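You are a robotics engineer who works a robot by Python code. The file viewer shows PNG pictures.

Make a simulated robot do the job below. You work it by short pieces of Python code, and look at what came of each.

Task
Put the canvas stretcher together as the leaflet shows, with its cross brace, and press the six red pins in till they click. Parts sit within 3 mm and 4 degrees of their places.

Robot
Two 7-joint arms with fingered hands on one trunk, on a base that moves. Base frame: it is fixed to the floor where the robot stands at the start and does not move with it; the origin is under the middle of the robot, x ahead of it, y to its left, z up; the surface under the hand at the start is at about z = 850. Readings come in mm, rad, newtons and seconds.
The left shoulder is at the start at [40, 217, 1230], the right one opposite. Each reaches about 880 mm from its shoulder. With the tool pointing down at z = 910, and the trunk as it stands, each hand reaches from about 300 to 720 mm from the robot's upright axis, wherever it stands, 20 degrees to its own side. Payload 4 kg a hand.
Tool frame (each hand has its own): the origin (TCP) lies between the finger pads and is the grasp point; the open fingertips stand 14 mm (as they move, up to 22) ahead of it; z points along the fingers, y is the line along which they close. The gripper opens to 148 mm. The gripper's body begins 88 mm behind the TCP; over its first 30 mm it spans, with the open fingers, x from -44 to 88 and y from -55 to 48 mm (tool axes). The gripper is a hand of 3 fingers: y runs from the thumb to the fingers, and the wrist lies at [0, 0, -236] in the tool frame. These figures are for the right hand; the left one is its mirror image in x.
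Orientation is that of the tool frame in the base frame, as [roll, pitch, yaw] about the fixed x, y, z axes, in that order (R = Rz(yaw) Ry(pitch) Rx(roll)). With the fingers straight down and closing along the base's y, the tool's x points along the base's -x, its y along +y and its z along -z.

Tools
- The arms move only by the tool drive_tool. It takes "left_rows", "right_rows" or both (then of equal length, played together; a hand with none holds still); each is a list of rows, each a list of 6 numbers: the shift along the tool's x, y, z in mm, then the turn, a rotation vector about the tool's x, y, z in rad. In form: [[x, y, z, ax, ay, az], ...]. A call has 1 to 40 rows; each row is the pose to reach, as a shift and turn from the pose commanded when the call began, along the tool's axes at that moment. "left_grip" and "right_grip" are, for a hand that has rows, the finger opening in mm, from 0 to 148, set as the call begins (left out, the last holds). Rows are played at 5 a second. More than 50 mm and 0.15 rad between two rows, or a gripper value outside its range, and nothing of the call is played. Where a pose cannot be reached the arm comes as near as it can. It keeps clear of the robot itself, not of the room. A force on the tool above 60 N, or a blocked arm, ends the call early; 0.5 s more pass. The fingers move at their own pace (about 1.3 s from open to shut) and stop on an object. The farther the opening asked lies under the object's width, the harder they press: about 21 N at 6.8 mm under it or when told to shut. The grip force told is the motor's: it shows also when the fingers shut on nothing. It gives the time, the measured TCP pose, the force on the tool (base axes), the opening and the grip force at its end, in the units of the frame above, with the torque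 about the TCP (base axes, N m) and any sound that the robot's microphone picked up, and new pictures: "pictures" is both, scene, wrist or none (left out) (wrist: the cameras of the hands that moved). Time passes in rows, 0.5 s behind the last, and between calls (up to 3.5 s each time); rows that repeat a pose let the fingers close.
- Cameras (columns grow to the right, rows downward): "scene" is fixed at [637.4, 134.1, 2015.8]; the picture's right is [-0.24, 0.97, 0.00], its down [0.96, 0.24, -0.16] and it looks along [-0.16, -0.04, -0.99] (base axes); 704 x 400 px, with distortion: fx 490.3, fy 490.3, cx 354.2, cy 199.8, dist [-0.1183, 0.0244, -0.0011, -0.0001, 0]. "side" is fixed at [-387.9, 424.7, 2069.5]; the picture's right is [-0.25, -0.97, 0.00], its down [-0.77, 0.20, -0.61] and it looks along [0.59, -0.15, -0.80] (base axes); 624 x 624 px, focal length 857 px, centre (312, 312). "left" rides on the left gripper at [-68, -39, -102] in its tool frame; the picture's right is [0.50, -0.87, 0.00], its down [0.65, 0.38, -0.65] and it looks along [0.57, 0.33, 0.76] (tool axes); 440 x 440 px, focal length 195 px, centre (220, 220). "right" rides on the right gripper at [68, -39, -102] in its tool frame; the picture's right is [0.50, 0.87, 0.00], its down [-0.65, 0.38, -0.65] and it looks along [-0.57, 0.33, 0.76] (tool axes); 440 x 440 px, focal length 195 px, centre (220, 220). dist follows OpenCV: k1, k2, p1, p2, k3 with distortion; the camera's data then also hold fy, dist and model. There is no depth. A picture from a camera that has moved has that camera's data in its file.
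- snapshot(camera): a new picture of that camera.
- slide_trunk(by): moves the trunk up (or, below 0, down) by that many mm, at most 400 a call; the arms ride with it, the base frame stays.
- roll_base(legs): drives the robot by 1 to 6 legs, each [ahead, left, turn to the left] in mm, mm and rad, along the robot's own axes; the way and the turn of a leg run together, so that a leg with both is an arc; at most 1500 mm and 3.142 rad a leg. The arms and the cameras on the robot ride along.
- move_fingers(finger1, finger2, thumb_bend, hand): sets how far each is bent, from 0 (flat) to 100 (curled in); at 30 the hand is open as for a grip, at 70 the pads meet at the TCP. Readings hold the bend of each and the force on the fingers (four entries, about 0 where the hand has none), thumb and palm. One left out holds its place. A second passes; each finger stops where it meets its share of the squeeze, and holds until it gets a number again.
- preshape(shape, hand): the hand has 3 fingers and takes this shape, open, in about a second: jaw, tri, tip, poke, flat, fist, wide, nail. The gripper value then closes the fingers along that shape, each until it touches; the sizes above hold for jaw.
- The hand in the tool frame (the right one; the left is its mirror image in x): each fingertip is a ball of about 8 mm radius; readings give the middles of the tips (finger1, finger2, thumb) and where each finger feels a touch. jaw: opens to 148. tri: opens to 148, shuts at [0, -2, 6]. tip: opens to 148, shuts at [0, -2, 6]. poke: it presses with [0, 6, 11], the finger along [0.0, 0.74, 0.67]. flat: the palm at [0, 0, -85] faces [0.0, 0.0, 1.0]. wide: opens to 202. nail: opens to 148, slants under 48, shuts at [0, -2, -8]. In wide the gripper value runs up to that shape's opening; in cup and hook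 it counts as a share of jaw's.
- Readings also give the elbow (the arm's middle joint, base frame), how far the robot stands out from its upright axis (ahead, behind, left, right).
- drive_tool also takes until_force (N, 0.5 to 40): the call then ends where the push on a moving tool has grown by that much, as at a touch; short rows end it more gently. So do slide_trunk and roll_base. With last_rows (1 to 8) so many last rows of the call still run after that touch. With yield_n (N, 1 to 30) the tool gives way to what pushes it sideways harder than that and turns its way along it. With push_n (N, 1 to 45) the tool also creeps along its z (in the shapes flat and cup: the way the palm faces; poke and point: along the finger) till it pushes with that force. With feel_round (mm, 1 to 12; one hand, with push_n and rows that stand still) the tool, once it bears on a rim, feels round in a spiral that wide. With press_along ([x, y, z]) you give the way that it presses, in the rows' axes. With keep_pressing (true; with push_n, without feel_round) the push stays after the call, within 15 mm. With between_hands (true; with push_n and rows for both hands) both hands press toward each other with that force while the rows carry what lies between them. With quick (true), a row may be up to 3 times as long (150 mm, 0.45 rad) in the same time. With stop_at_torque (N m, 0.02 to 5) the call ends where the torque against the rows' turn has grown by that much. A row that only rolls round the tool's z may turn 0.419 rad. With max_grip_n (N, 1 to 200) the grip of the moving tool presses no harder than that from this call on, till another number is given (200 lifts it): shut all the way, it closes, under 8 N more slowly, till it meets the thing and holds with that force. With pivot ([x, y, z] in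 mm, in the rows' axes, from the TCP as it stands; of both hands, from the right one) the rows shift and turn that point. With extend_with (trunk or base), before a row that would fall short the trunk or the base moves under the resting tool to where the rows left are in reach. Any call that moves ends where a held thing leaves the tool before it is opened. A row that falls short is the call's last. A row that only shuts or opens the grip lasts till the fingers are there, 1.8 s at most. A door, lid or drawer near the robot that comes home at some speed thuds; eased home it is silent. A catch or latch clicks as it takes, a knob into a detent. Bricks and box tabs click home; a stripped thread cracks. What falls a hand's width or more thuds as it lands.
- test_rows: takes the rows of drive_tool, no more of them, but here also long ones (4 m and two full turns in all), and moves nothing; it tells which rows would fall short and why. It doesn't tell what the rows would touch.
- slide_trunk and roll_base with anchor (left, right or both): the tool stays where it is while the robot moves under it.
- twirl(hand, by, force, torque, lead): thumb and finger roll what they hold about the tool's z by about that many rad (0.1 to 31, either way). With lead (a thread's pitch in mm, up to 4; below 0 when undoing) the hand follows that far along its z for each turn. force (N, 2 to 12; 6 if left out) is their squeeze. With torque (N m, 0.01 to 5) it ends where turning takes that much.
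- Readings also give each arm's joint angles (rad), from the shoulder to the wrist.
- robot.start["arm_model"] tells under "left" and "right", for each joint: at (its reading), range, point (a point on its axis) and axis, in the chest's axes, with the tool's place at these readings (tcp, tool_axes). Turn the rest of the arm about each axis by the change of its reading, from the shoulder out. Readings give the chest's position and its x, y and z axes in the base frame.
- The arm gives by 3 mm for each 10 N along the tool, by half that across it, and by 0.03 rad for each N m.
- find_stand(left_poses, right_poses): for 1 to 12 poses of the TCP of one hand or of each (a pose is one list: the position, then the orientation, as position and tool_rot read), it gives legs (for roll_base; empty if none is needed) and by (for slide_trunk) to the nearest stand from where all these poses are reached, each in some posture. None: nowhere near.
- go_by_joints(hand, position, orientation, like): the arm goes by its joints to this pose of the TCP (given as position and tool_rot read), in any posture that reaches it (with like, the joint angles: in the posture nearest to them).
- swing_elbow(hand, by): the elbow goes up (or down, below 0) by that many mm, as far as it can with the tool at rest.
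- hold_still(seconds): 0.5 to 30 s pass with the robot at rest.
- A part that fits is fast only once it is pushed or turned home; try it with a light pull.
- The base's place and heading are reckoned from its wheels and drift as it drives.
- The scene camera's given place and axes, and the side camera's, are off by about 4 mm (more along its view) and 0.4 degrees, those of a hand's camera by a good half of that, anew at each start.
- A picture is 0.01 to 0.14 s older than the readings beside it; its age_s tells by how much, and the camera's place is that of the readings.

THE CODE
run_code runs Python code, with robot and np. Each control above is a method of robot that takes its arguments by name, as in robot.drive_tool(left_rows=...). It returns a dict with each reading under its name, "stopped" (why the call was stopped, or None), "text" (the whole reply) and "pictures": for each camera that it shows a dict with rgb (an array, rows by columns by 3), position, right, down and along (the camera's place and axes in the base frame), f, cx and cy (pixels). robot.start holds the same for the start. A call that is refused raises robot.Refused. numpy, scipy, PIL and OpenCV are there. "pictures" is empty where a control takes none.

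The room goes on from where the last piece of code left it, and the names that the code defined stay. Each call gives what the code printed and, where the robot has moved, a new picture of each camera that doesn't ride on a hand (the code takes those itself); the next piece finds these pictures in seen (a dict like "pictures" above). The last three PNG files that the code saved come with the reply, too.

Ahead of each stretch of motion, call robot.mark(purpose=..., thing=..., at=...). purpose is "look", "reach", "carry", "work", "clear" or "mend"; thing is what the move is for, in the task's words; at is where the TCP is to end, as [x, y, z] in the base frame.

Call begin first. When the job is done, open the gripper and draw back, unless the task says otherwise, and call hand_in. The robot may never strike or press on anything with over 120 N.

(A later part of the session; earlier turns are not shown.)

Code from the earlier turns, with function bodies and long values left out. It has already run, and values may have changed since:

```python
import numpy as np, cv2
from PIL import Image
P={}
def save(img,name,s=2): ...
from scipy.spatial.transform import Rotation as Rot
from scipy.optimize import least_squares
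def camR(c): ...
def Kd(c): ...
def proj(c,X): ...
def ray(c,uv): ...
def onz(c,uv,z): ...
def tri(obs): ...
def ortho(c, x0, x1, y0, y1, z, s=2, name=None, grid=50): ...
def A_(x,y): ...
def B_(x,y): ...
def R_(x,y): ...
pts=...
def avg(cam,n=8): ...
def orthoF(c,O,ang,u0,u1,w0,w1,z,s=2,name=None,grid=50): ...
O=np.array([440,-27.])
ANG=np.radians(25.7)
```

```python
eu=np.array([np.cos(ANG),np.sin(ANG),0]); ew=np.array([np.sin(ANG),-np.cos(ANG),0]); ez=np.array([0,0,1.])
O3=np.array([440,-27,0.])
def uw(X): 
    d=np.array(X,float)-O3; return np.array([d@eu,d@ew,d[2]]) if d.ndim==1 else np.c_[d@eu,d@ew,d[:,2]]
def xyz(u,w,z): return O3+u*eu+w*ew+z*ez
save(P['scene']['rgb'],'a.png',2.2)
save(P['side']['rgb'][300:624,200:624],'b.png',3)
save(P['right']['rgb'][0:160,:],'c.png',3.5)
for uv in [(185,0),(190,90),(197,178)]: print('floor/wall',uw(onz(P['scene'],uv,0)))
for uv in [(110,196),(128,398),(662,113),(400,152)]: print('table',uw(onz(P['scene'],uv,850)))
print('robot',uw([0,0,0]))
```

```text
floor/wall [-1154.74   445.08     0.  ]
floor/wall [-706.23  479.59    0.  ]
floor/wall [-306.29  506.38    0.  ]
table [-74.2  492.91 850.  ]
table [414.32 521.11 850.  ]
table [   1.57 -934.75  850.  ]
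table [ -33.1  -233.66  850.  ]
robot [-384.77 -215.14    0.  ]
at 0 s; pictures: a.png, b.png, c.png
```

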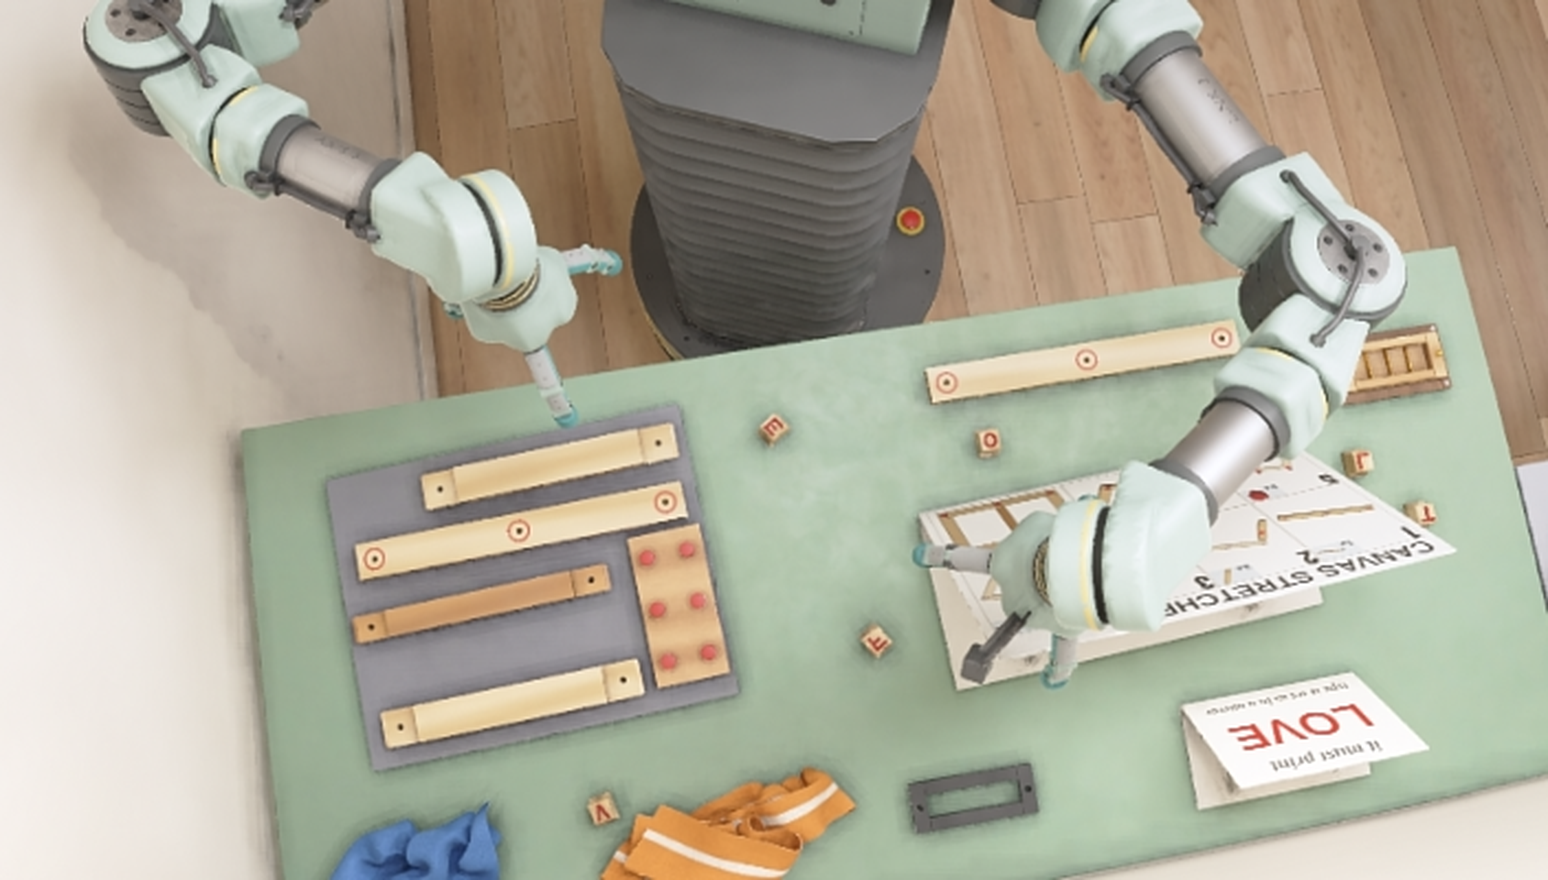

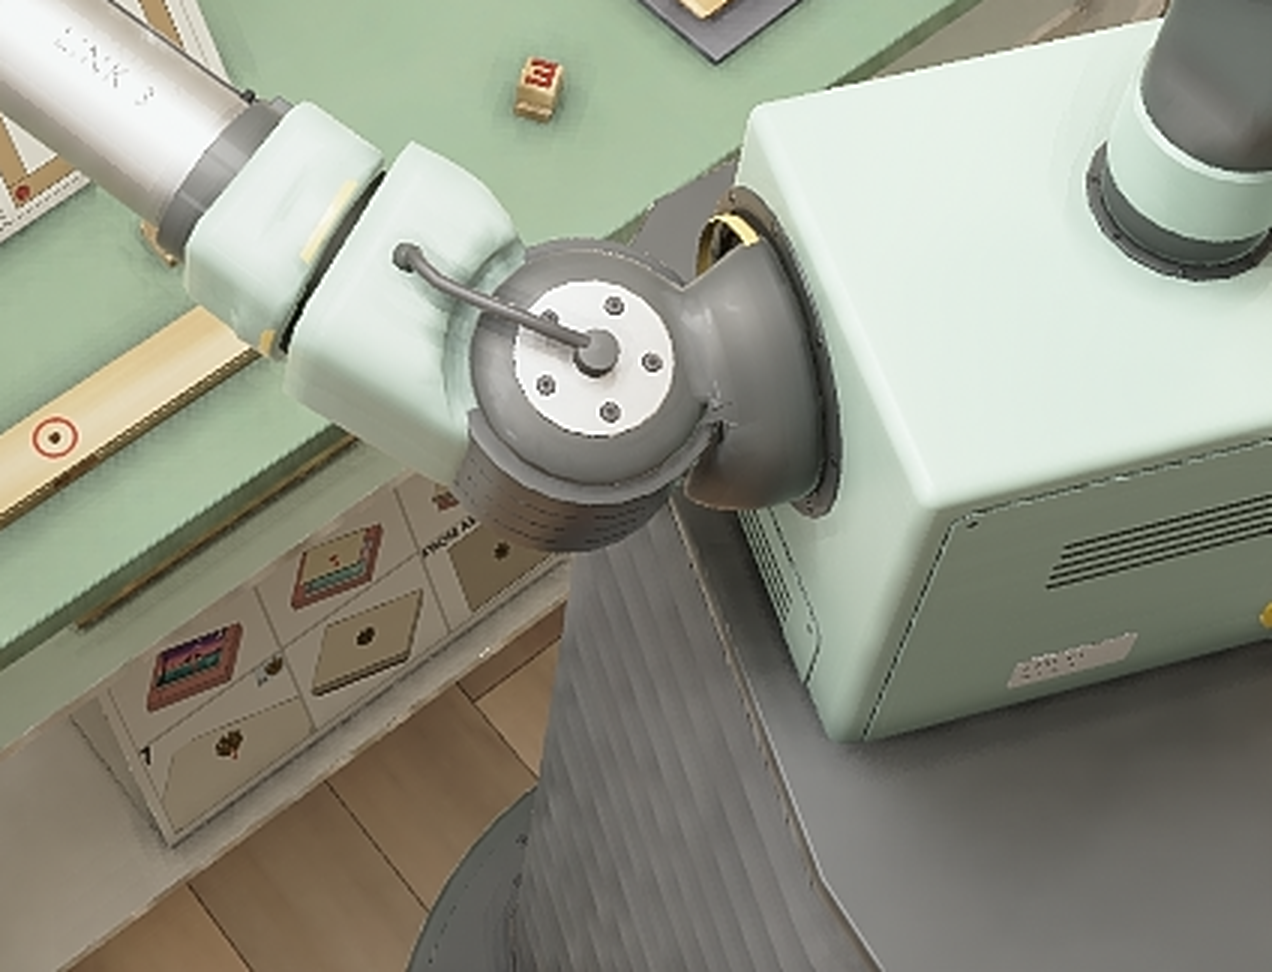

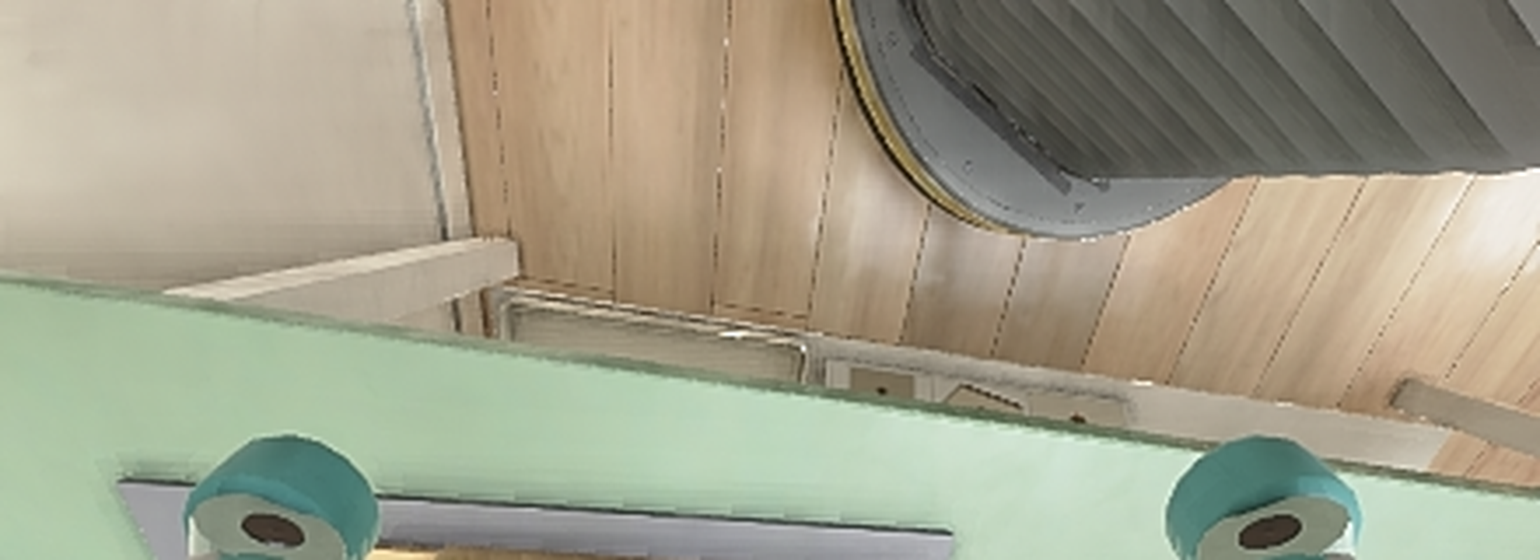

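```python
S_=lambda x,y:((x+.5)/2.2-.5,(y+.5)/2.2-.5)
for z in (1000,1050,1100):
    print(z,[onz(P['scene'],S_(*p),z)[:2] for p in [(868,142),(915,100),(630,88),(605,45),(820,140)]])
for z in (100,150,200):
    print('base',z,[onz(P['scene'],S_(*p),z)[:2] for p in [(945,240),(632,250),(700,340),(680,300)]])
C_=lambda x,y:((x+.5)/3.5-.5,(y+.5)/3.5-.5)
for z in (0,150,250,350):
    print('shelf',z,[uw(onz(P['right'],C_(*p),z))[:2] for p in [(500,283),(1140,383),(1455,428)]], 'base front',onz(P['right'],C_(1080,238),z)[:2])
print('leg',uw(onz(P['right'],C_(518,242),0)),uw(onz(P['right'],C_(1408,380),0)))
D_=lambda x,y:(200+(x+.5)/3-.5,300+(y+.5)/3-.5)
for z in (150,250,350): print('shelf side',z,[uw(onz(P['side'],D_(*p),z))[:2] for p in [(70,965),(560,605)]])
AM=robot.start['arm_model']
def fk(side,q,chest=None):
    m=AM[side]; T=np.eye(4); pts=[]
    for i in range(7):
        a=np.array(m['axis'][i]);a/=np.linalg.norm(a);p=np.array(m['point'][i])
        pts.append(T[:3,:3]@p+T[:3,3])
        R=Rot.from_rotvec(a*(q[i]-m['at'][i])).as_matrix()
        Ti=np.eye(4);Ti[:3,:3]=R;Ti[:3,3]=p-R@p; T=T@Ti
    tcp=T[:3,:3]@np.array(m['tcp'])+T[:3,3]; Rt=T[:3,:3]@np.array(m['tool_axes']).T
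    pts=np.array(pts)
    if chest is not None:
        cp,cR=chest; tcp=cp+cR@tcp; Rt=cR@Rt; pts=cp+pts@cR.T
    return tcp,Rt,pts
ch=(np.array(robot.start['chest position']),np.array(robot.start['chest axes']).T)
for s in ('left','right'):
    t,R,p=fk(s,robot.start[s+'_joint angles'],ch); print(t,p, np.linalg.norm(p[3]-p[1]),np.linalg.norm(p[5]-p[3]))
```

```text
1000 [array([157.62, 107.99]), array([100.59, 144.38]), array([ 156.89, -141.83]), array([ 115.64, -180.43]), array([167.25,  60.44])]
1050 [array([181.23, 109.27]), array([127.01, 143.87]), array([ 180.54, -128.25]), array([ 141.32, -164.95]), array([190.39,  64.06])]
1100 [array([204.85, 110.56]), array([153.44, 143.37]), array([ 204.2 , -114.67]), array([ 167.  , -149.46]), array([213.54,  67.69])]
base 100 [array([-110.55,  268.41]), array([  48.11, -294.37]), array([ 185.62, -127.29]), array([ 120.73, -182.35])]
base 150 [array([-91.02, 264.9 ]), array([  63.49, -283.18]), array([ 197.41, -120.47]), array([ 134.21, -174.09])]
base 200 [array([-71.5, 261.4]), array([  78.87, -272.  ]), array([ 209.2 , -113.65]), array([ 147.7 , -165.83])]
shelf 0 [array([  8.32, 470.3 ]), array([  61.79, -492.66]), array([   85.68, -1025.3 ])] base front [201.72 229.64]
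shelf 150 [array([ -8.91, 422.86]), array([  37.82, -418.58]), array([  58.69, -884.  ])] base front [222.38 179.51]
shelf 250 [array([-20.39, 391.23]), array([  21.83, -369.2 ]), array([  40.7, -789.8])] base front [236.15 146.09]
shelf 350 [array([-31.88, 359.6 ]), array([   5.85, -319.81]), array([  22.7, -695.6])] base front [249.92 112.67]
leg [-40.49 437.06   0.  ] [  26.58 -903.19    0.  ]
shelf side 150 [array([  37.87, -523.99]), array([ 11.71, -53.04])]
shelf side 250 [array([   7.23, -536.6 ]), array([-17.56, -90.19])]
shelf side 350 [array([ -23.4 , -549.21]), array([ -46.83, -127.33])]
[ 545.56  325.52 1125.56] [[  38.71  146.5  1229.65]
 [  38.71  216.7  1229.61]
 [ 112.86  295.16 1248.49]
 [ 306.62  457.2  1298.11]
 [ 393.96  431.97 1321.08]
 [ 544.84  325.7  1361.17]
 [ 545.02  325.66 1306.17]] 366.48254407442784 279.3144148508163
[ 427.26 -129.94 1088.49] [[  38.7  -146.3  1229.63]
 [  38.7  -216.4  1229.67]
 [ 125.29 -278.01 1256.47]
 [ 344.02 -396.93 1321.57]
 [ 389.69 -315.25 1327.68]
 [ 426.26 -129.97 1324.2 ]
 [ 426.45 -129.93 1269.2 ]] 366.40987958201765 279.3574734447939
at 0 s; pictures: none, as the robot has not moved
```

```python
L_=lambda x,y:((x+.5)/2.5-.5,(y+.5)/2.5-.5)
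Sd=lambda x,y:((x+.5)/4-.5,170+(y+.5)/4-.5)
Cc=lambda x,y:(380+(x+.5)/4.5-.5,110+(y+.5)/4.5-.5)
X,e=tri([(P['left'],L_(678,320)),(P['scene'],Cc(168,555))]);print('leaflet near right',uw(X),e)
X,e=tri([(P['left'],L_(390,255)),(P['side'],Sd(845,15))]);print('top right?',uw(X),e)
# top-left corner lies on the left edge w=-650
for z in (1000,1050,1100,1150): print(z,uw(onz(P['scene'],Cc(1270,630),z)), uw(onz(P['side'],Sd(850,25),z)),uw(onz(P['left'],L_(390,255),z)))
print('near-left',uw(onz(P['side'],Sd(280,1192),852)))
def toolR(r,s): return Rot.from_euler('xyz',r[s+'_tool_rot']).as_matrix()
s0=robot.start
for t in s0['left_fingertips']: print(uw(np.array(s0['left_position'])+toolR(s0,'left')@np.array(t)))
```

```text
leaflet near right [ 169.01 -232.94  856.39] [array([ 1.3, -2.6]), array([ 1.8, -0.8])]
top right? [ 315.96 -238.06 1118.51] [array([-4.2,  0.9]), array([1.2, 0.4])]
1000 [ 329.35 -724.07 1000.  ] [ 419.44 -175.44 1000.  ] [ 331.13 -272.11 1000.  ]
1050 [ 325.34 -691.36 1050.  ] [ 374.11 -203.05 1050.  ] [ 324.11 -257.14 1050.  ]
1100 [ 321.32 -658.65 1100.  ] [ 328.78 -230.66 1100.  ] [ 317.08 -242.17 1100.  ]
1150 [ 317.3  -625.94 1150.  ] [ 283.46 -258.27 1150.  ] [ 310.06 -227.19 1150.  ]
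near-left [ 169.59 -653.11  852.  ]
[ 335.11 -276.16 1114.99]
[ 207.79 -337.7  1115.69]
[ 218.62 -195.96 1115.41]
at 0 s; pictures: none, as the robot has not moved
```

```python
def Rdown(ydir_deg):
    # tool y direction in table axes: 0=+u (away), 90=left(-w), 180=toward robot, -90=right
    a=ANG+np.radians(ydir_deg); y=np.array([np.cos(a),np.sin(a),0]); z=np.array([0,0,-1.]); return np.c_[np.cross(y,z),y,z]
def swivel(pts):
    s,e,w=pts[1],pts[3],pts[5]; n=(w-s)/np.linalg.norm(w-s); d=(e-s)-n*((e-s)@n); up=ez-n*n[2]; up/=np.linalg.norm(up)
    return np.degrees(np.arcsin(d@up/np.linalg.norm(d)))
def ik(side,p,R,chest,sw,q0):
    lo,hi=np.array(AM[side]['range']).T
    def f(q):
        t,Rt,pts=fk(side,q,chest)
        return np.r_[t-p,200*Rot.from_matrix(Rt@R.T).as_rotvec(),0.5*(swivel(pts)-sw),0.05*(q-q0)]
    r=least_squares(f,np.clip(q0,lo+1e-3,hi-1e-3),bounds=(lo,hi)); t,Rt,pts=fk(side,r.x,chest)
    return r.x,np.linalg.norm(r.fun[:6]),pts
def chest_at(u,w,ang,z=1229): return (xyz(u,w,z),Rot.from_euler('z',ang).as_matrix())
chs=chest_at(-300,-90,ANG)
qR=np.array(s0['right_joint angles']);qL=np.array(s0['left_joint angles'])
for nm,u,w,yd in [('brace',160,295,180),('st2',310,300,180),('st1',-5,310,180),('st1 in',-5,260,180),('rail2',155,425,90),('park',150,-122,68),('pin far',315,375,150),('pin near',-5,375,150),('pin nl',-5,135,150)]:
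    for sw in (10,45,60):
        q,e,pts=ik('right',xyz(u,w,880),Rdown(yd),chs,sw,qR+np.r_[0,0,0,0,0,0,-1]); print(nm,sw,q,round(e,1),uw(pts[3]).round(),round(swivel(pts)))
for nm,u,w,yd in [('railB',42,-448,180),('park',150,-122,248),('railA',98,197,180),('hold',155,144,270)]:
    for sw in (10,):
        q,e,pts=ik('left',xyz(u,w,880),Rdown(yd),chs,sw,qL+np.r_[0,0,0,0,0,0,2]); print(nm,sw,q,round(e,1),uw(pts[3]).round())
```

```text
brace 10 [ 1.42  1.07 -1.73  1.71 -2.14  1.54  0.21] 0.0 [ -69.  434. 1195.] 10
brace 45 [ 1.93  0.88 -2.57  1.71 -1.65  1.    0.38] 0.2 [ -28.  399. 1294.] 40
brace 60 [ 1.93  0.88 -2.57  1.71 -1.65  1.    0.37] 0.8 [ -27.  398. 1294.] 40
st2 10 [ 1.42  0.65 -1.71  0.85 -1.97  1.58 -0.27] 0.0 [  40.  324. 1182.] 10
st2 45 [ 1.65  0.55 -2.42  0.85 -1.27  1.25 -0.25] 0.0 [  57.  300. 1235.] 45
st2 60 [ 1.69  0.5  -2.57  0.84 -1.09  1.19 -0.29] 0.3 [  62.  289. 1244.] 53
st1 10 [ 0.76  1.45 -1.14  2.26 -2.36  1.6   0.35] 0.0 [-209.  487. 1188.] 10
st1 45 [ 2.04  1.38 -2.57  2.26 -2.23  1.31  0.53] 1.6 [-178.  483. 1246.] 24
st1 60 [ 2.03  1.37 -2.57  2.26 -2.23  1.31  0.54] 2.6 [-176.  482. 1247.] 24
st1 in 10 [ 1.13  1.35 -1.54  2.35 -2.41  1.62  0.55] 0.0 [-167.  477. 1184.] 10
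st1 in 45 [ 1.97  1.21 -2.57  2.35 -2.26  1.23  0.82] 0.9 [-124.  463. 1264.] 29
st1 in 60 [ 1.97  1.21 -2.57  2.35 -2.26  1.23  0.83] 1.8 [-122.  463. 1264.] 30
rail2 10 [ 1.34  1.21 -1.63  1.43 -2.07  1.54  1.35] 0.0 [-112.  458. 1192.] 10
rail2 45 [ 1.92  1.06 -2.57  1.43 -1.54  1.1   1.45] 0.4 [ -75.  437. 1273.] 39
rail2 60 [ 1.91  1.05 -2.57  1.42 -1.54  1.1   1.45] 1.2 [ -74.  437. 1272.] 39
park 10 [ 1.49  0.12 -1.84  1.58 -2.1   1.54  2.99] 0.0 [  99.  141. 1194.] 10
park 45 [ 1.89 -0.16 -2.48  1.55 -1.2   0.81  3.  ] 5.2 [  81.   51. 1321.] 56
park 60 [ 1.94 -0.22 -2.56  1.58 -1.08  0.7   3.  ] 1.0 [  72.   32. 1335.] 63
pin far 10 [ 1.39  0.58 -1.68  0.42 -1.93  1.62 -0.12] 0.0 [  51.  301. 1171.] 10
pin far 45 [ 1.51  0.53 -2.34  0.42 -1.25  1.45 -0.12] 0.0 [  58.  293. 1190.] 45
pin far 60 [ 1.53  0.5  -2.57  0.41 -1.01  1.42 -0.15] 0.3 [  62.  287. 1193.] 57
pin near 10 [-0.35  1.49 -0.    2.11 -2.28  1.57  0.62] 0.0 [-247.  491. 1192.] 10
pin near 45 [ 2.13  1.55 -2.57  2.1  -2.2   1.43  0.71] 2.8 [-231.  492. 1222.] 17
pin near 60 [ 2.12  1.54 -2.57  2.1  -2.19  1.42  0.72] 4.1 [-228.  492. 1224.] 18
pin nl 10 [ 1.38  0.94 -1.85  2.46 -2.48  1.67  1.59] 0.0 [ -34.  406. 1177.] 10
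pin nl 45 [ 1.89  0.67 -2.57  2.46 -2.35  1.04  2.07] 0.1 [  23.  342. 1301.] 42
pin nl 60 [ 1.89  0.67 -2.57  2.46 -2.35  1.04  2.08] 0.7 [  23.  341. 1302.] 42
railB 10 [ 1.28  1.28 -1.66  2.18 -2.32  1.58  0.47] 0.0 [-139. -647. 1191.]
park 10 [ 1.49  0.29 -1.84  1.72 -2.14  1.54  2.19] 0.0 [  91. -383. 1195.]
railA 10 [ 1.31 -0.4  -1.65  1.11 -2.29  1.61  1.05] 38.1 [  47. -136. 1145.]
hold 10 [ 1.38 -0.4  -1.72  0.91 -2.14  1.61  2.42] 15.0 [  52. -136. 1165.]
at 0 s; pictures: none, as the robot has not moved
```

```python
def elbow_circle(side,p,chest,n=73):
    # returns feasible elbow points using simple limits on q1,q2,q3,q4
    cp,cR=chest; sg=1 if side=='left' else -1
    S=np.array([34.2,215.8 if sg>0 else -217.3,1]); Wp=cR.T@(p+236*ez-cp)
    d=np.linalg.norm(Wp-S)
    if d>641: return None,d
    nn=(Wp-S)/d; a=(366.4**2-279.3**2+d*d)/(2*d); r=np.sqrt(366.4**2-a*a)
    up=ez-nn*nn[2];up/=np.linalg.norm(up); out=sg*np.cross(up,nn)
    return (lambda sw: cp+cR@(S+a*nn+r*(out*np.cos(np.radians(sw))+up*np.sin(np.radians(sw)))), lambda sw: np.arcsin(sg*(a*nn+r*(out*np.cos(np.radians(sw))+up*np.sin(np.radians(sw))))[1]/366.4)),d
wall=lambda u:518+0.055*(u+74)
Rp=[('brace pre',160,335),('st2 pre',312,270),('st1 pre',-5,270),('rail2',155,428),('pin near',-5,375),('pin far',315,375),('park',150,-122)]
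Lp=[('railA',98,160),('hold',155,144)]
res=[]
for ur in (-290,):
  for W in range(-260,0,10):
    for ph in range(-10,36,2):
        ch_=chest_at(ur,W,ANG-np.radians(ph),1200); m={}
        for nm,u,w in Rp:
            f,d=elbow_circle('right',xyz(u,w,875),ch_)
            if f is None: m[nm]=641-d; continue
            e=uw(f[0](10)); m[nm]=min(641-d,wall(e[0])-70-e[1])
        for nm,u,w in Lp:
            f,d=elbow_circle('left',xyz(u,w,875),ch_)
            if f is None: m[nm]=641-d; continue
            m[nm]=min(641-d,(f[1](5)+0.40)*366)
        res.append((ur,W,ph,m))
for excl in ([],['pin far'],['pin far','pin near'],['pin far','pin near','st2 pre']):
    b=sorted(res,key=lambda r:-min(v for k,v in r[3].items() if k not in excl))[:3]
    print(excl)
    for r in b: print('  ',r[:3],{k:round(v) for k,v in r[3].items()})
```

```text
[]
   (-290, -140, -4) {'brace pre': 35, 'st2 pre': 48, 'st1 pre': 1, 'rail2': 28, 'pin near': -2, 'pin far': 3, 'park': 195, 'railA': -1, 'hold': -23}
   (-290, -160, 2) {'brace pre': 58, 'st2 pre': 21, 'st1 pre': 17, 'rail2': 54, 'pin near': 13, 'pin far': -25, 'park': 181, 'railA': -2, 'hold': -22}
   (-290, -150, -2) {'brace pre': 45, 'st2 pre': 38, 'st1 pre': 9, 'rail2': 39, 'pin near': 6, 'pin far': -8, 'park': 192, 'railA': -4, 'hold': -25}
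['pin far']
   (-290, -130, 14) {'brace pre': 54, 'st2 pre': -12, 'st1 pre': -2, 'rail2': 47, 'pin near': -15, 'pin far': -52, 'park': 127, 'railA': 4, 'hold': 16}
   (-290, -140, 14) {'brace pre': 63, 'st2 pre': -15, 'st1 pre': 6, 'rail2': 53, 'pin near': -5, 'pin far': -56, 'park': 132, 'railA': -9, 'hold': 1}
   (-290, -130, 12) {'brace pre': 49, 'st2 pre': -5, 'st1 pre': -4, 'rail2': 41, 'pin near': -16, 'pin far': -44, 'park': 134, 'railA': -13, 'hold': -3}
['pin far', 'pin near']
   (-290, -120, 14) {'brace pre': 45, 'st2 pre': -10, 'st1 pre': -10, 'rail2': 36, 'pin near': -24, 'pin far': -48, 'park': 123, 'railA': 16, 'hold': 30}
   (-290, -120, 12) {'brace pre': 41, 'st2 pre': -2, 'st1 pre': -12, 'rail2': 31, 'pin near': -25, 'pin far': -40, 'park': 130, 'railA': 0, 'hold': 11}
   (-290, -130, 14) {'brace pre': 54, 'st2 pre': -12, 'st1 pre': -2, 'rail2': 47, 'pin near': -15, 'pin far': -52, 'park': 127, 'railA': 4, 'hold': 16}
['pin far', 'pin near', 'st2 pre']
   (-290, -150, 20) {'brace pre': 73, 'st2 pre': -41, 'st1 pre': 22, 'rail2': 27, 'pin near': 11, 'pin far': -82, 'park': 116, 'railA': 30, 'hold': 42}
   (-290, -150, 22) {'brace pre': 66, 'st2 pre': -48, 'st1 pre': 25, 'rail2': 20, 'pin near': 14, 'pin far': -89, 'park': 109, 'railA': 47, 'hold': 49}
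   (-290, -140, 24) {'brace pre': 63, 'st2 pre': -53, 'st1 pre': 20, 'rail2': 19, 'pin near': 7, 'pin far': -93, 'park': 100, 'railA': 75, 'hold': 64}
at 0 s; pictures: none, as the robot has not moved
```

```python
from scipy.spatial.transform import Slerp
ST=dict(robot.start); LOG=[]
def upd(r):
    for k,v in r.items():
        if k not in('pictures',): ST[k]=v
    LOG.append({k:v for k,v in r.items() if k!='pictures'}); return r
def pos(s): return np.array(ST[s+'_position'],float)
def rot(s): return toolR(ST,s)
def ydir(s):
    y=rot(s)[:,1]; return np.degrees(np.arctan2(y[1],y[0])-ANG)%360
def show(*sides):
    print('t',ST['clock'],'stopped',ST.get('stopped'))
    for s in sides or ('left','right'):
        R=rot(s)
        print(s,'uwz',uw(pos(s)).round(1),'ydir %.1f'%ydir(s),'tilt(u,w) deg',np.degrees([R[:,2]@eu,R[:,2]@ew]).round(2),'F',(np.array([eu,ew,ez])@np.array(ST[s+'_ft_force'])).round(1),'T',(np.array([eu,ew,ez])@np.array(ST[s+'_ft_torque'])).round(2),'gap',ST[s+'_finger_gap'],'gf',ST[s+'_finger_force'])
        print('   q',ST[s+'_joint angles'],'elbow',uw(ST[s+'_elbow']).round(),'tips',ST[s+'_fingertips'],'ff',ST[s+'_finger forces'])
    print('   chest',uw(ST['chest position']).round(1),'base',ST['robot x, y, heading'],'out',ST['stands out'])
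def dense(p0,wps,rad=40):
    Pn=[np.array(p0,float)]+[np.array(p,float) for p in wps]; out=[Pn[0]]
    for i in range(1,len(Pn)-1):
        a,b,c=Pn[i-1],Pn[i],Pn[i+1]; la,lc=np.linalg.norm(b-a),np.linalg.norm(c-b)
        r=rad[i-1] if hasattr(rad,'__len__') else rad
        A=b+(a-b)*min(r/la,0.5); C=b+(c-b)*min(r/lc,0.5)
        for t in np.linspace(0,1,15): out.append((1-t)**2*A+2*t*(1-t)*b+t*t*C)
    out.append(Pn[-1]); out=np.array(out); s=np.r_[0,np.cumsum(np.linalg.norm(np.diff(out,axis=0),axis=1))+1e-9*np.arange(1,len(out))]
    return out,s
def prof(n):
    t=np.linspace(0,1,401); v=np.clip(np.minimum(t,1-t)/0.25,0,1); v=0.08+0.92*np.sin(v*np.pi/2)**1.3; s=np.cumsum(v); s=(s-s[0])/(s[-1]-s[0])
    return np.interp(np.arange(1,n+1)/n,t,s)
def mkrows(side,wps,R1=None,n=None,rad=40,rspan=(0,1),vmax=42,wmax=0.13,turn=None,p0=None,R0=None):
    p0=pos(side) if p0 is None else p0; R0=rot(side) if R0 is None else R0
    pts,s=dense(p0,wps,rad)
    rv=Rot.from_matrix((R0 if R1 is None else R1)@R0.T).as_rotvec()
    if turn is not None and rv[2]*turn<0: rv=rv*(1-2*np.pi/np.linalg.norm(rv))
    def gen(n):
        f=prof(n); Pp=np.stack([np.interp(f*s[-1],s,pts[:,k]) for k in range(3)],1)
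        g=np.clip((f-rspan[0])/(rspan[1]-rspan[0]),0,1)
        return np.c_[(Pp-p0)@R0,np.array([Rot.from_matrix(R0.T@Rot.from_rotvec(rv*x).as_matrix()@R0).as_rotvec() for x in g])],g
    if n is None:
        for n in range(2,41):
            rows,g=gen(n); d=np.diff(np.r_[np.zeros((1,3)),rows[:,:3]],axis=0)
            if np.linalg.norm(d,axis=1).max()<=vmax and np.diff(np.r_[0,g]).max()*np.linalg.norm(rv)<=wmax: break
    return gen(n)[0]
def both(Lk,Rk):
    n=max(len(mkrows('left',**Lk)),len(mkrows('right',**Rk)))
    return mkrows('left',n=n,**Lk),mkrows('right',n=n,**Rk)
# planned stand
SU,SW,SPH=-290,-90,10
sp=xyz(SU,SW,0); sh=ANG-np.radians(SPH)
bx,by,bh=ST['robot x, y, heading']
Rz=lambda a:Rot.from_euler('z',a).as_matrix()
def before(p,R): 
    M=Rz(bh-sh); return np.array([bx,by,0])+M@(p-sp),M@R
pL,RL=before(xyz(51,-452,985),Rdown(177.6)); pR,RR=before(xyz(95,197,985),Rdown(179.4))
print(uw(pL),uw(pR))
l,r=both(dict(wps=[pos('left')+[0,0,35]-10*eu,xyz(110,-390,1140),pL],R1=RL,rad=[18,70],rspan=(0.1,1)),dict(wps=[pR],R1=RR))
print(len(l)); t=robot.test_rows(left_rows=l.tolist(),right_rows=r.tolist()); print(t['text'])
```

```text
[  43.11 -466.86  985.  ] [-91.42 169.57 985.  ]
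18
every row is in reach
left fingertips at the last pose, as now bent (base frame): [[226.0, 477.0, 982.0], [244.0, 336.0, 981.0], [357.0, 422.0, 982.0]]
right fingertips at the last pose, as now bent (base frame): [[401.0, -296.0, 979.0], [378.0, -156.0, 979.0], [510.0, -206.0, 979.0]]
at 0 s; pictures: scene, side
```

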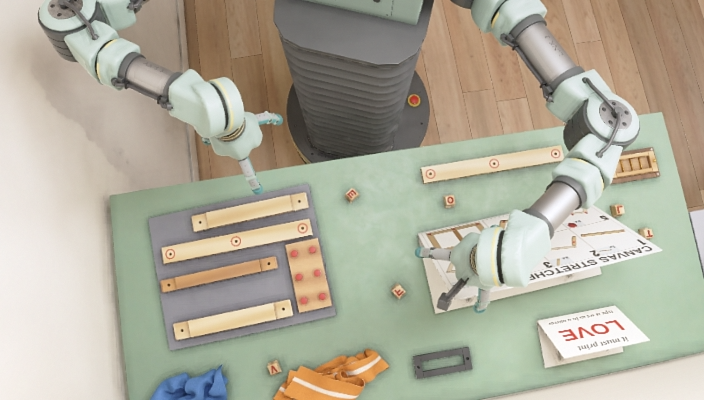

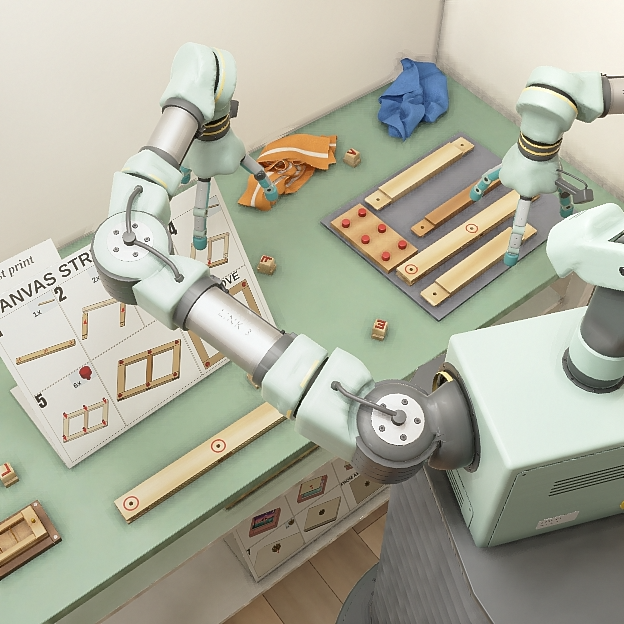

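```python
VIEWS=[]
def keep(r,tag):
    for k,c in r['pictures'].items():
        d=dict(c); d['tag']=tag; d['cam']=k
        if k in('left','right'): d['tcp']=pos(k); d['R']=rot(k); d['tips']=np.array(ST[k+'_fingertips'])
        d['base']=ST['robot x, y, heading']; VIEWS.append(d)
def snap(cam,tag,n=4):
    c=avg(cam,n); keep({'pictures':{cam:c}},tag); return VIEWS[-1]
for k in P: keep({'pictures':{k:P[k]}},'start')
robot.mark(purpose='reach',thing='the two long rails',at=xyz(51,-452,985).round().tolist())
upd(robot.drive_tool(left_rows=l.tolist(),right_rows=r.tolist(),right_grip=80)); show()
for k in ('left','right','scene','side'): snap(k,'m1')
save(VIEWS[-4]['rgb'],'left.png',2.5); save(VIEWS[-3]['rgb'],'right.png',2.5); save(VIEWS[-1]['rgb'][170:490,0:330],'side.png',4)
```

```text
t 4.8 stopped None
left uwz [  43.6 -466.5  986.9] ydir 161.6 tilt(u,w) deg [-0.1   0.03] F [-0.5 -0.   0.4] T [0.01 0.   0.  ] gap 148.2 gf 0.1
   q [1.365, 1.62, -1.389, 2.386, -2.18, 1.873, 0.297] elbow [ -83. -720. 1230.] tips [[-70.5, 40.7, 6.1], [70.9, 41.3, 5.4], [0.0, -81.9, 6.0]] ff [0.1, 0.0, 0.1, 0.1, 0.0, 0.0]
right uwz [-93.9 168.7 985. ] ydir 163.5 tilt(u,w) deg [-0.08  0.16] F [-0.5  0.5  0.8] T [ 0.04 -0.04  0.  ] gap 79.7 gf 0.0
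   q [1.841, 0.812, -1.963, 2.08, -1.965, 1.564, 0.604] elbow [-312.  336. 1291.] tips [[40.9, 23.5, 5.8], [-41.3, 23.7, 5.6], [-0.4, -48.3, 5.7]] ff [0.1, 0.1, 0.0, 0.0, 0.0, 0.0]
   chest [-380.  -214.7 1227.4] base [2.6, -2.8, -0.002] out [509.0, 276.0, 652.0, 535.0]
at 5 s; pictures: scene, side, left.png, right.png, side.png
```

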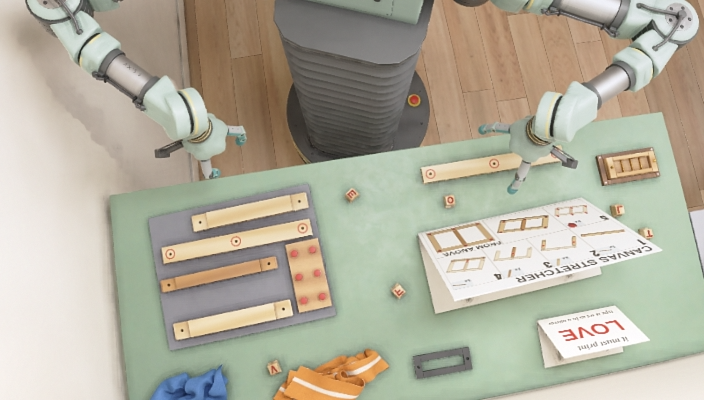

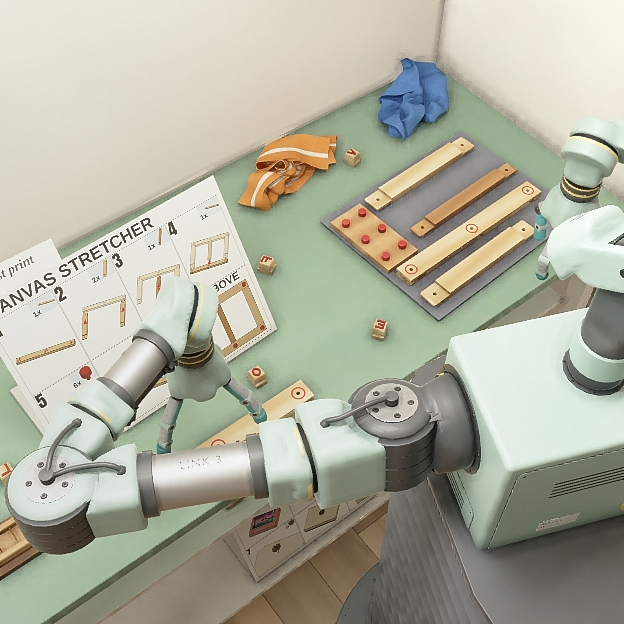

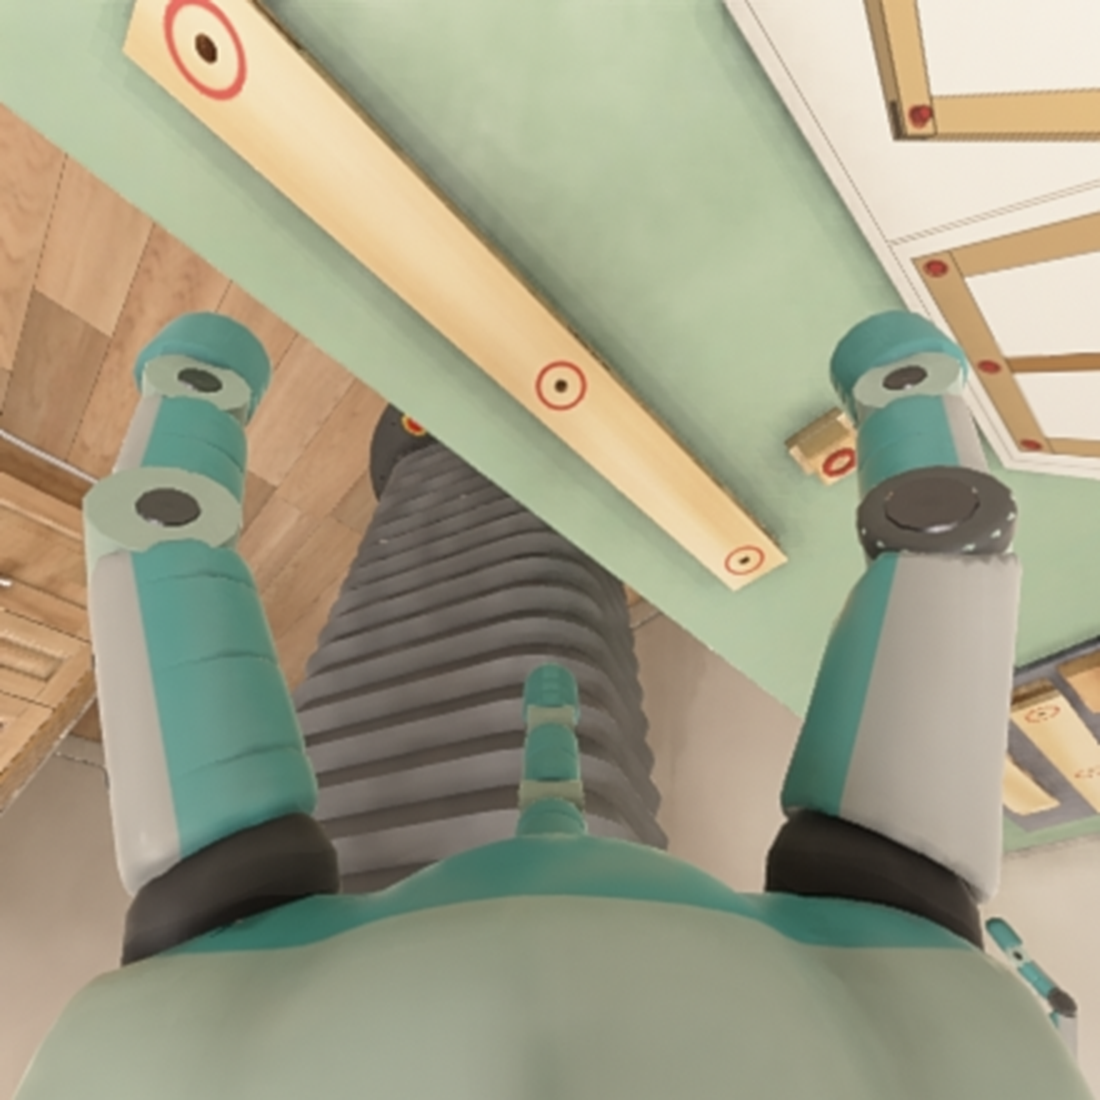

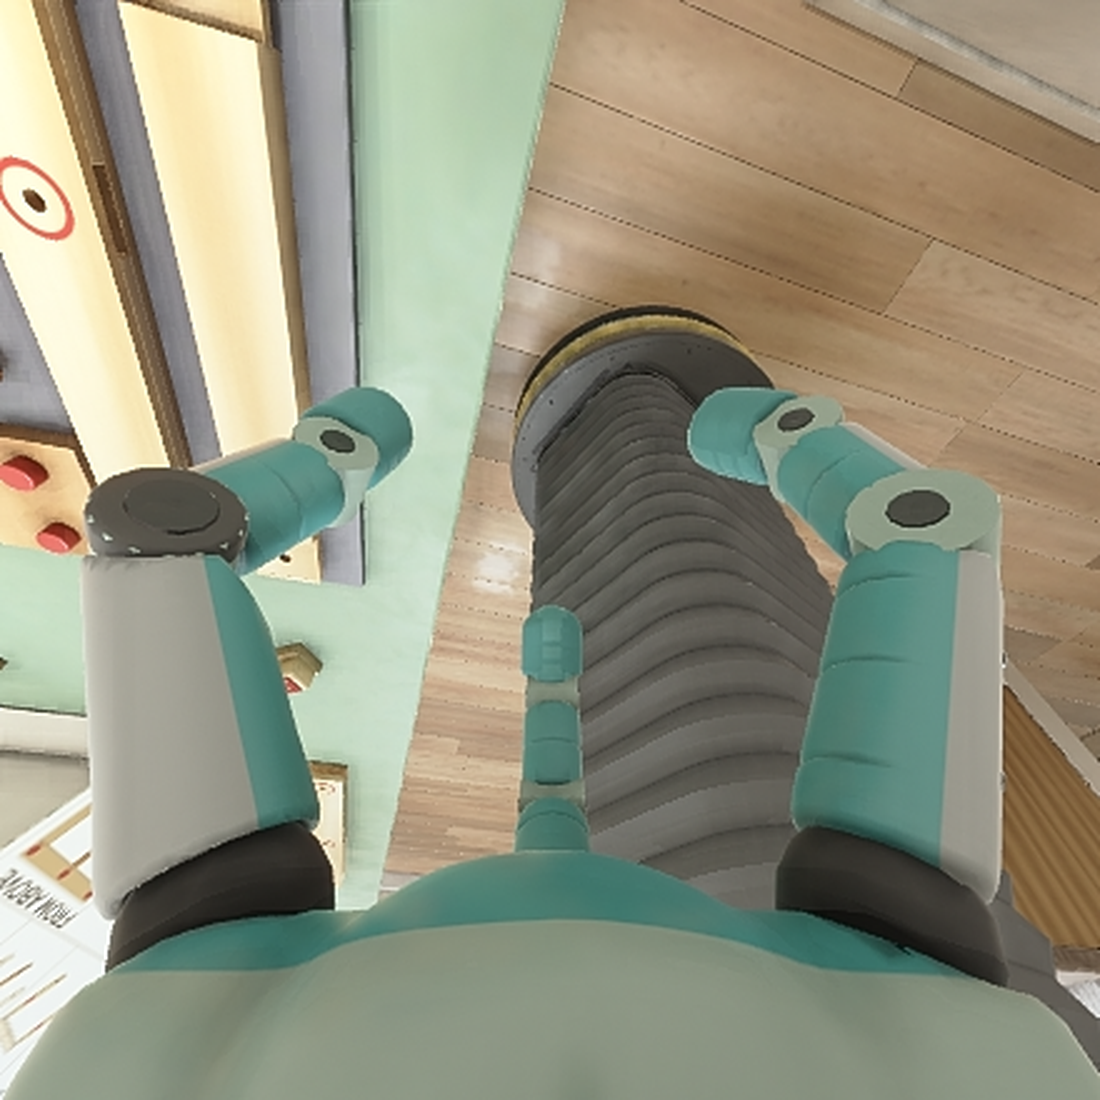

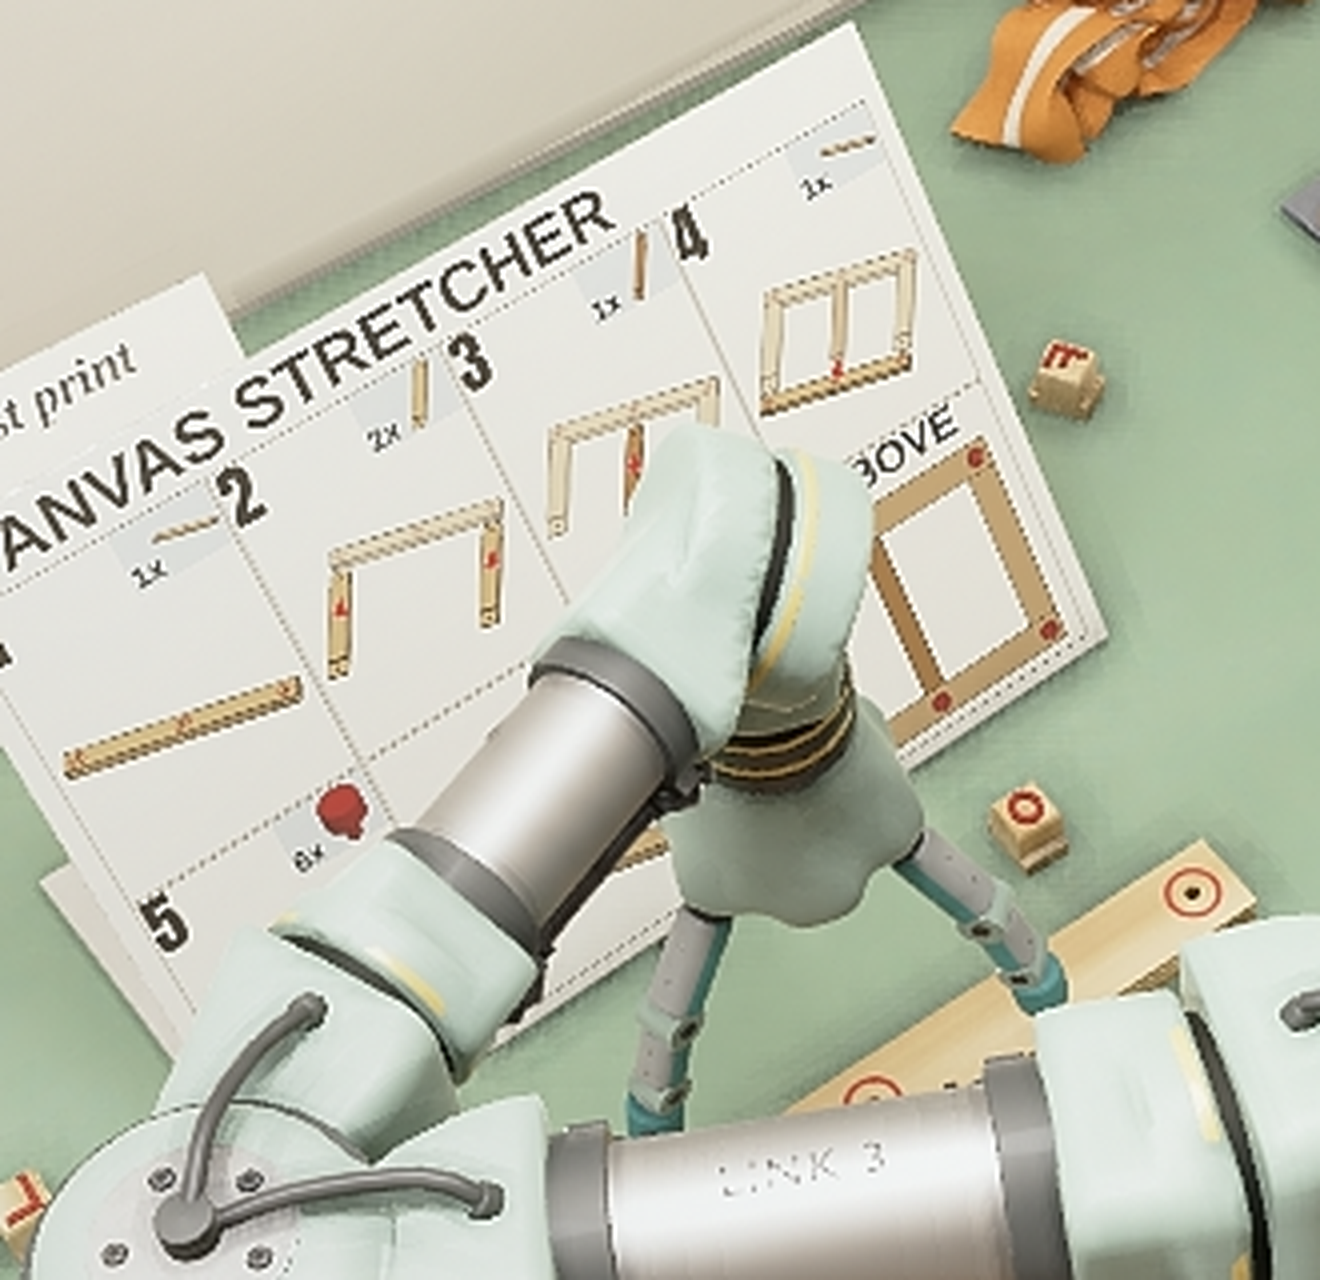

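```python
cR=VIEWS[-3]; cL=VIEWS[-4]; cS=VIEWS[-2]; cD=VIEWS[-1]
save(cR['rgb'][0:150,0:160],'a.png',9)
save(cR['rgb'][0:80,300:440],'b.png',9)
for p in [(812,8),(950,72),(1095,140)]: print(uw(onz(cR,R_(*p),0)))
for p in [(562,3),(480,440),(382,890)]: print('edge',uw(onz(cR,R_(*p),850)))
for p in [(0,105),(400,410),(795,715)]: print('edge L',uw(onz(cL,R_(*p),850)))
save(cS['rgb'][0:260,90:330],'c.png',5)
```

```text
[-424.63  471.67    0.  ]
[-677.91  461.45    0.  ]
[-980.76  448.48    0.  ]
edge [-71.81 275.53 850.  ]
edge [-67.75 113.85 850.  ]
edge [ -26.04 -712.64  850.  ]
edge L [ -23.24 -674.07  850.  ]
edge L [ -30.35 -506.16  850.  ]
edge L [-51.48 -82.77 850.  ]
at 5 s; pictures: a.png, b.png, c.png
```

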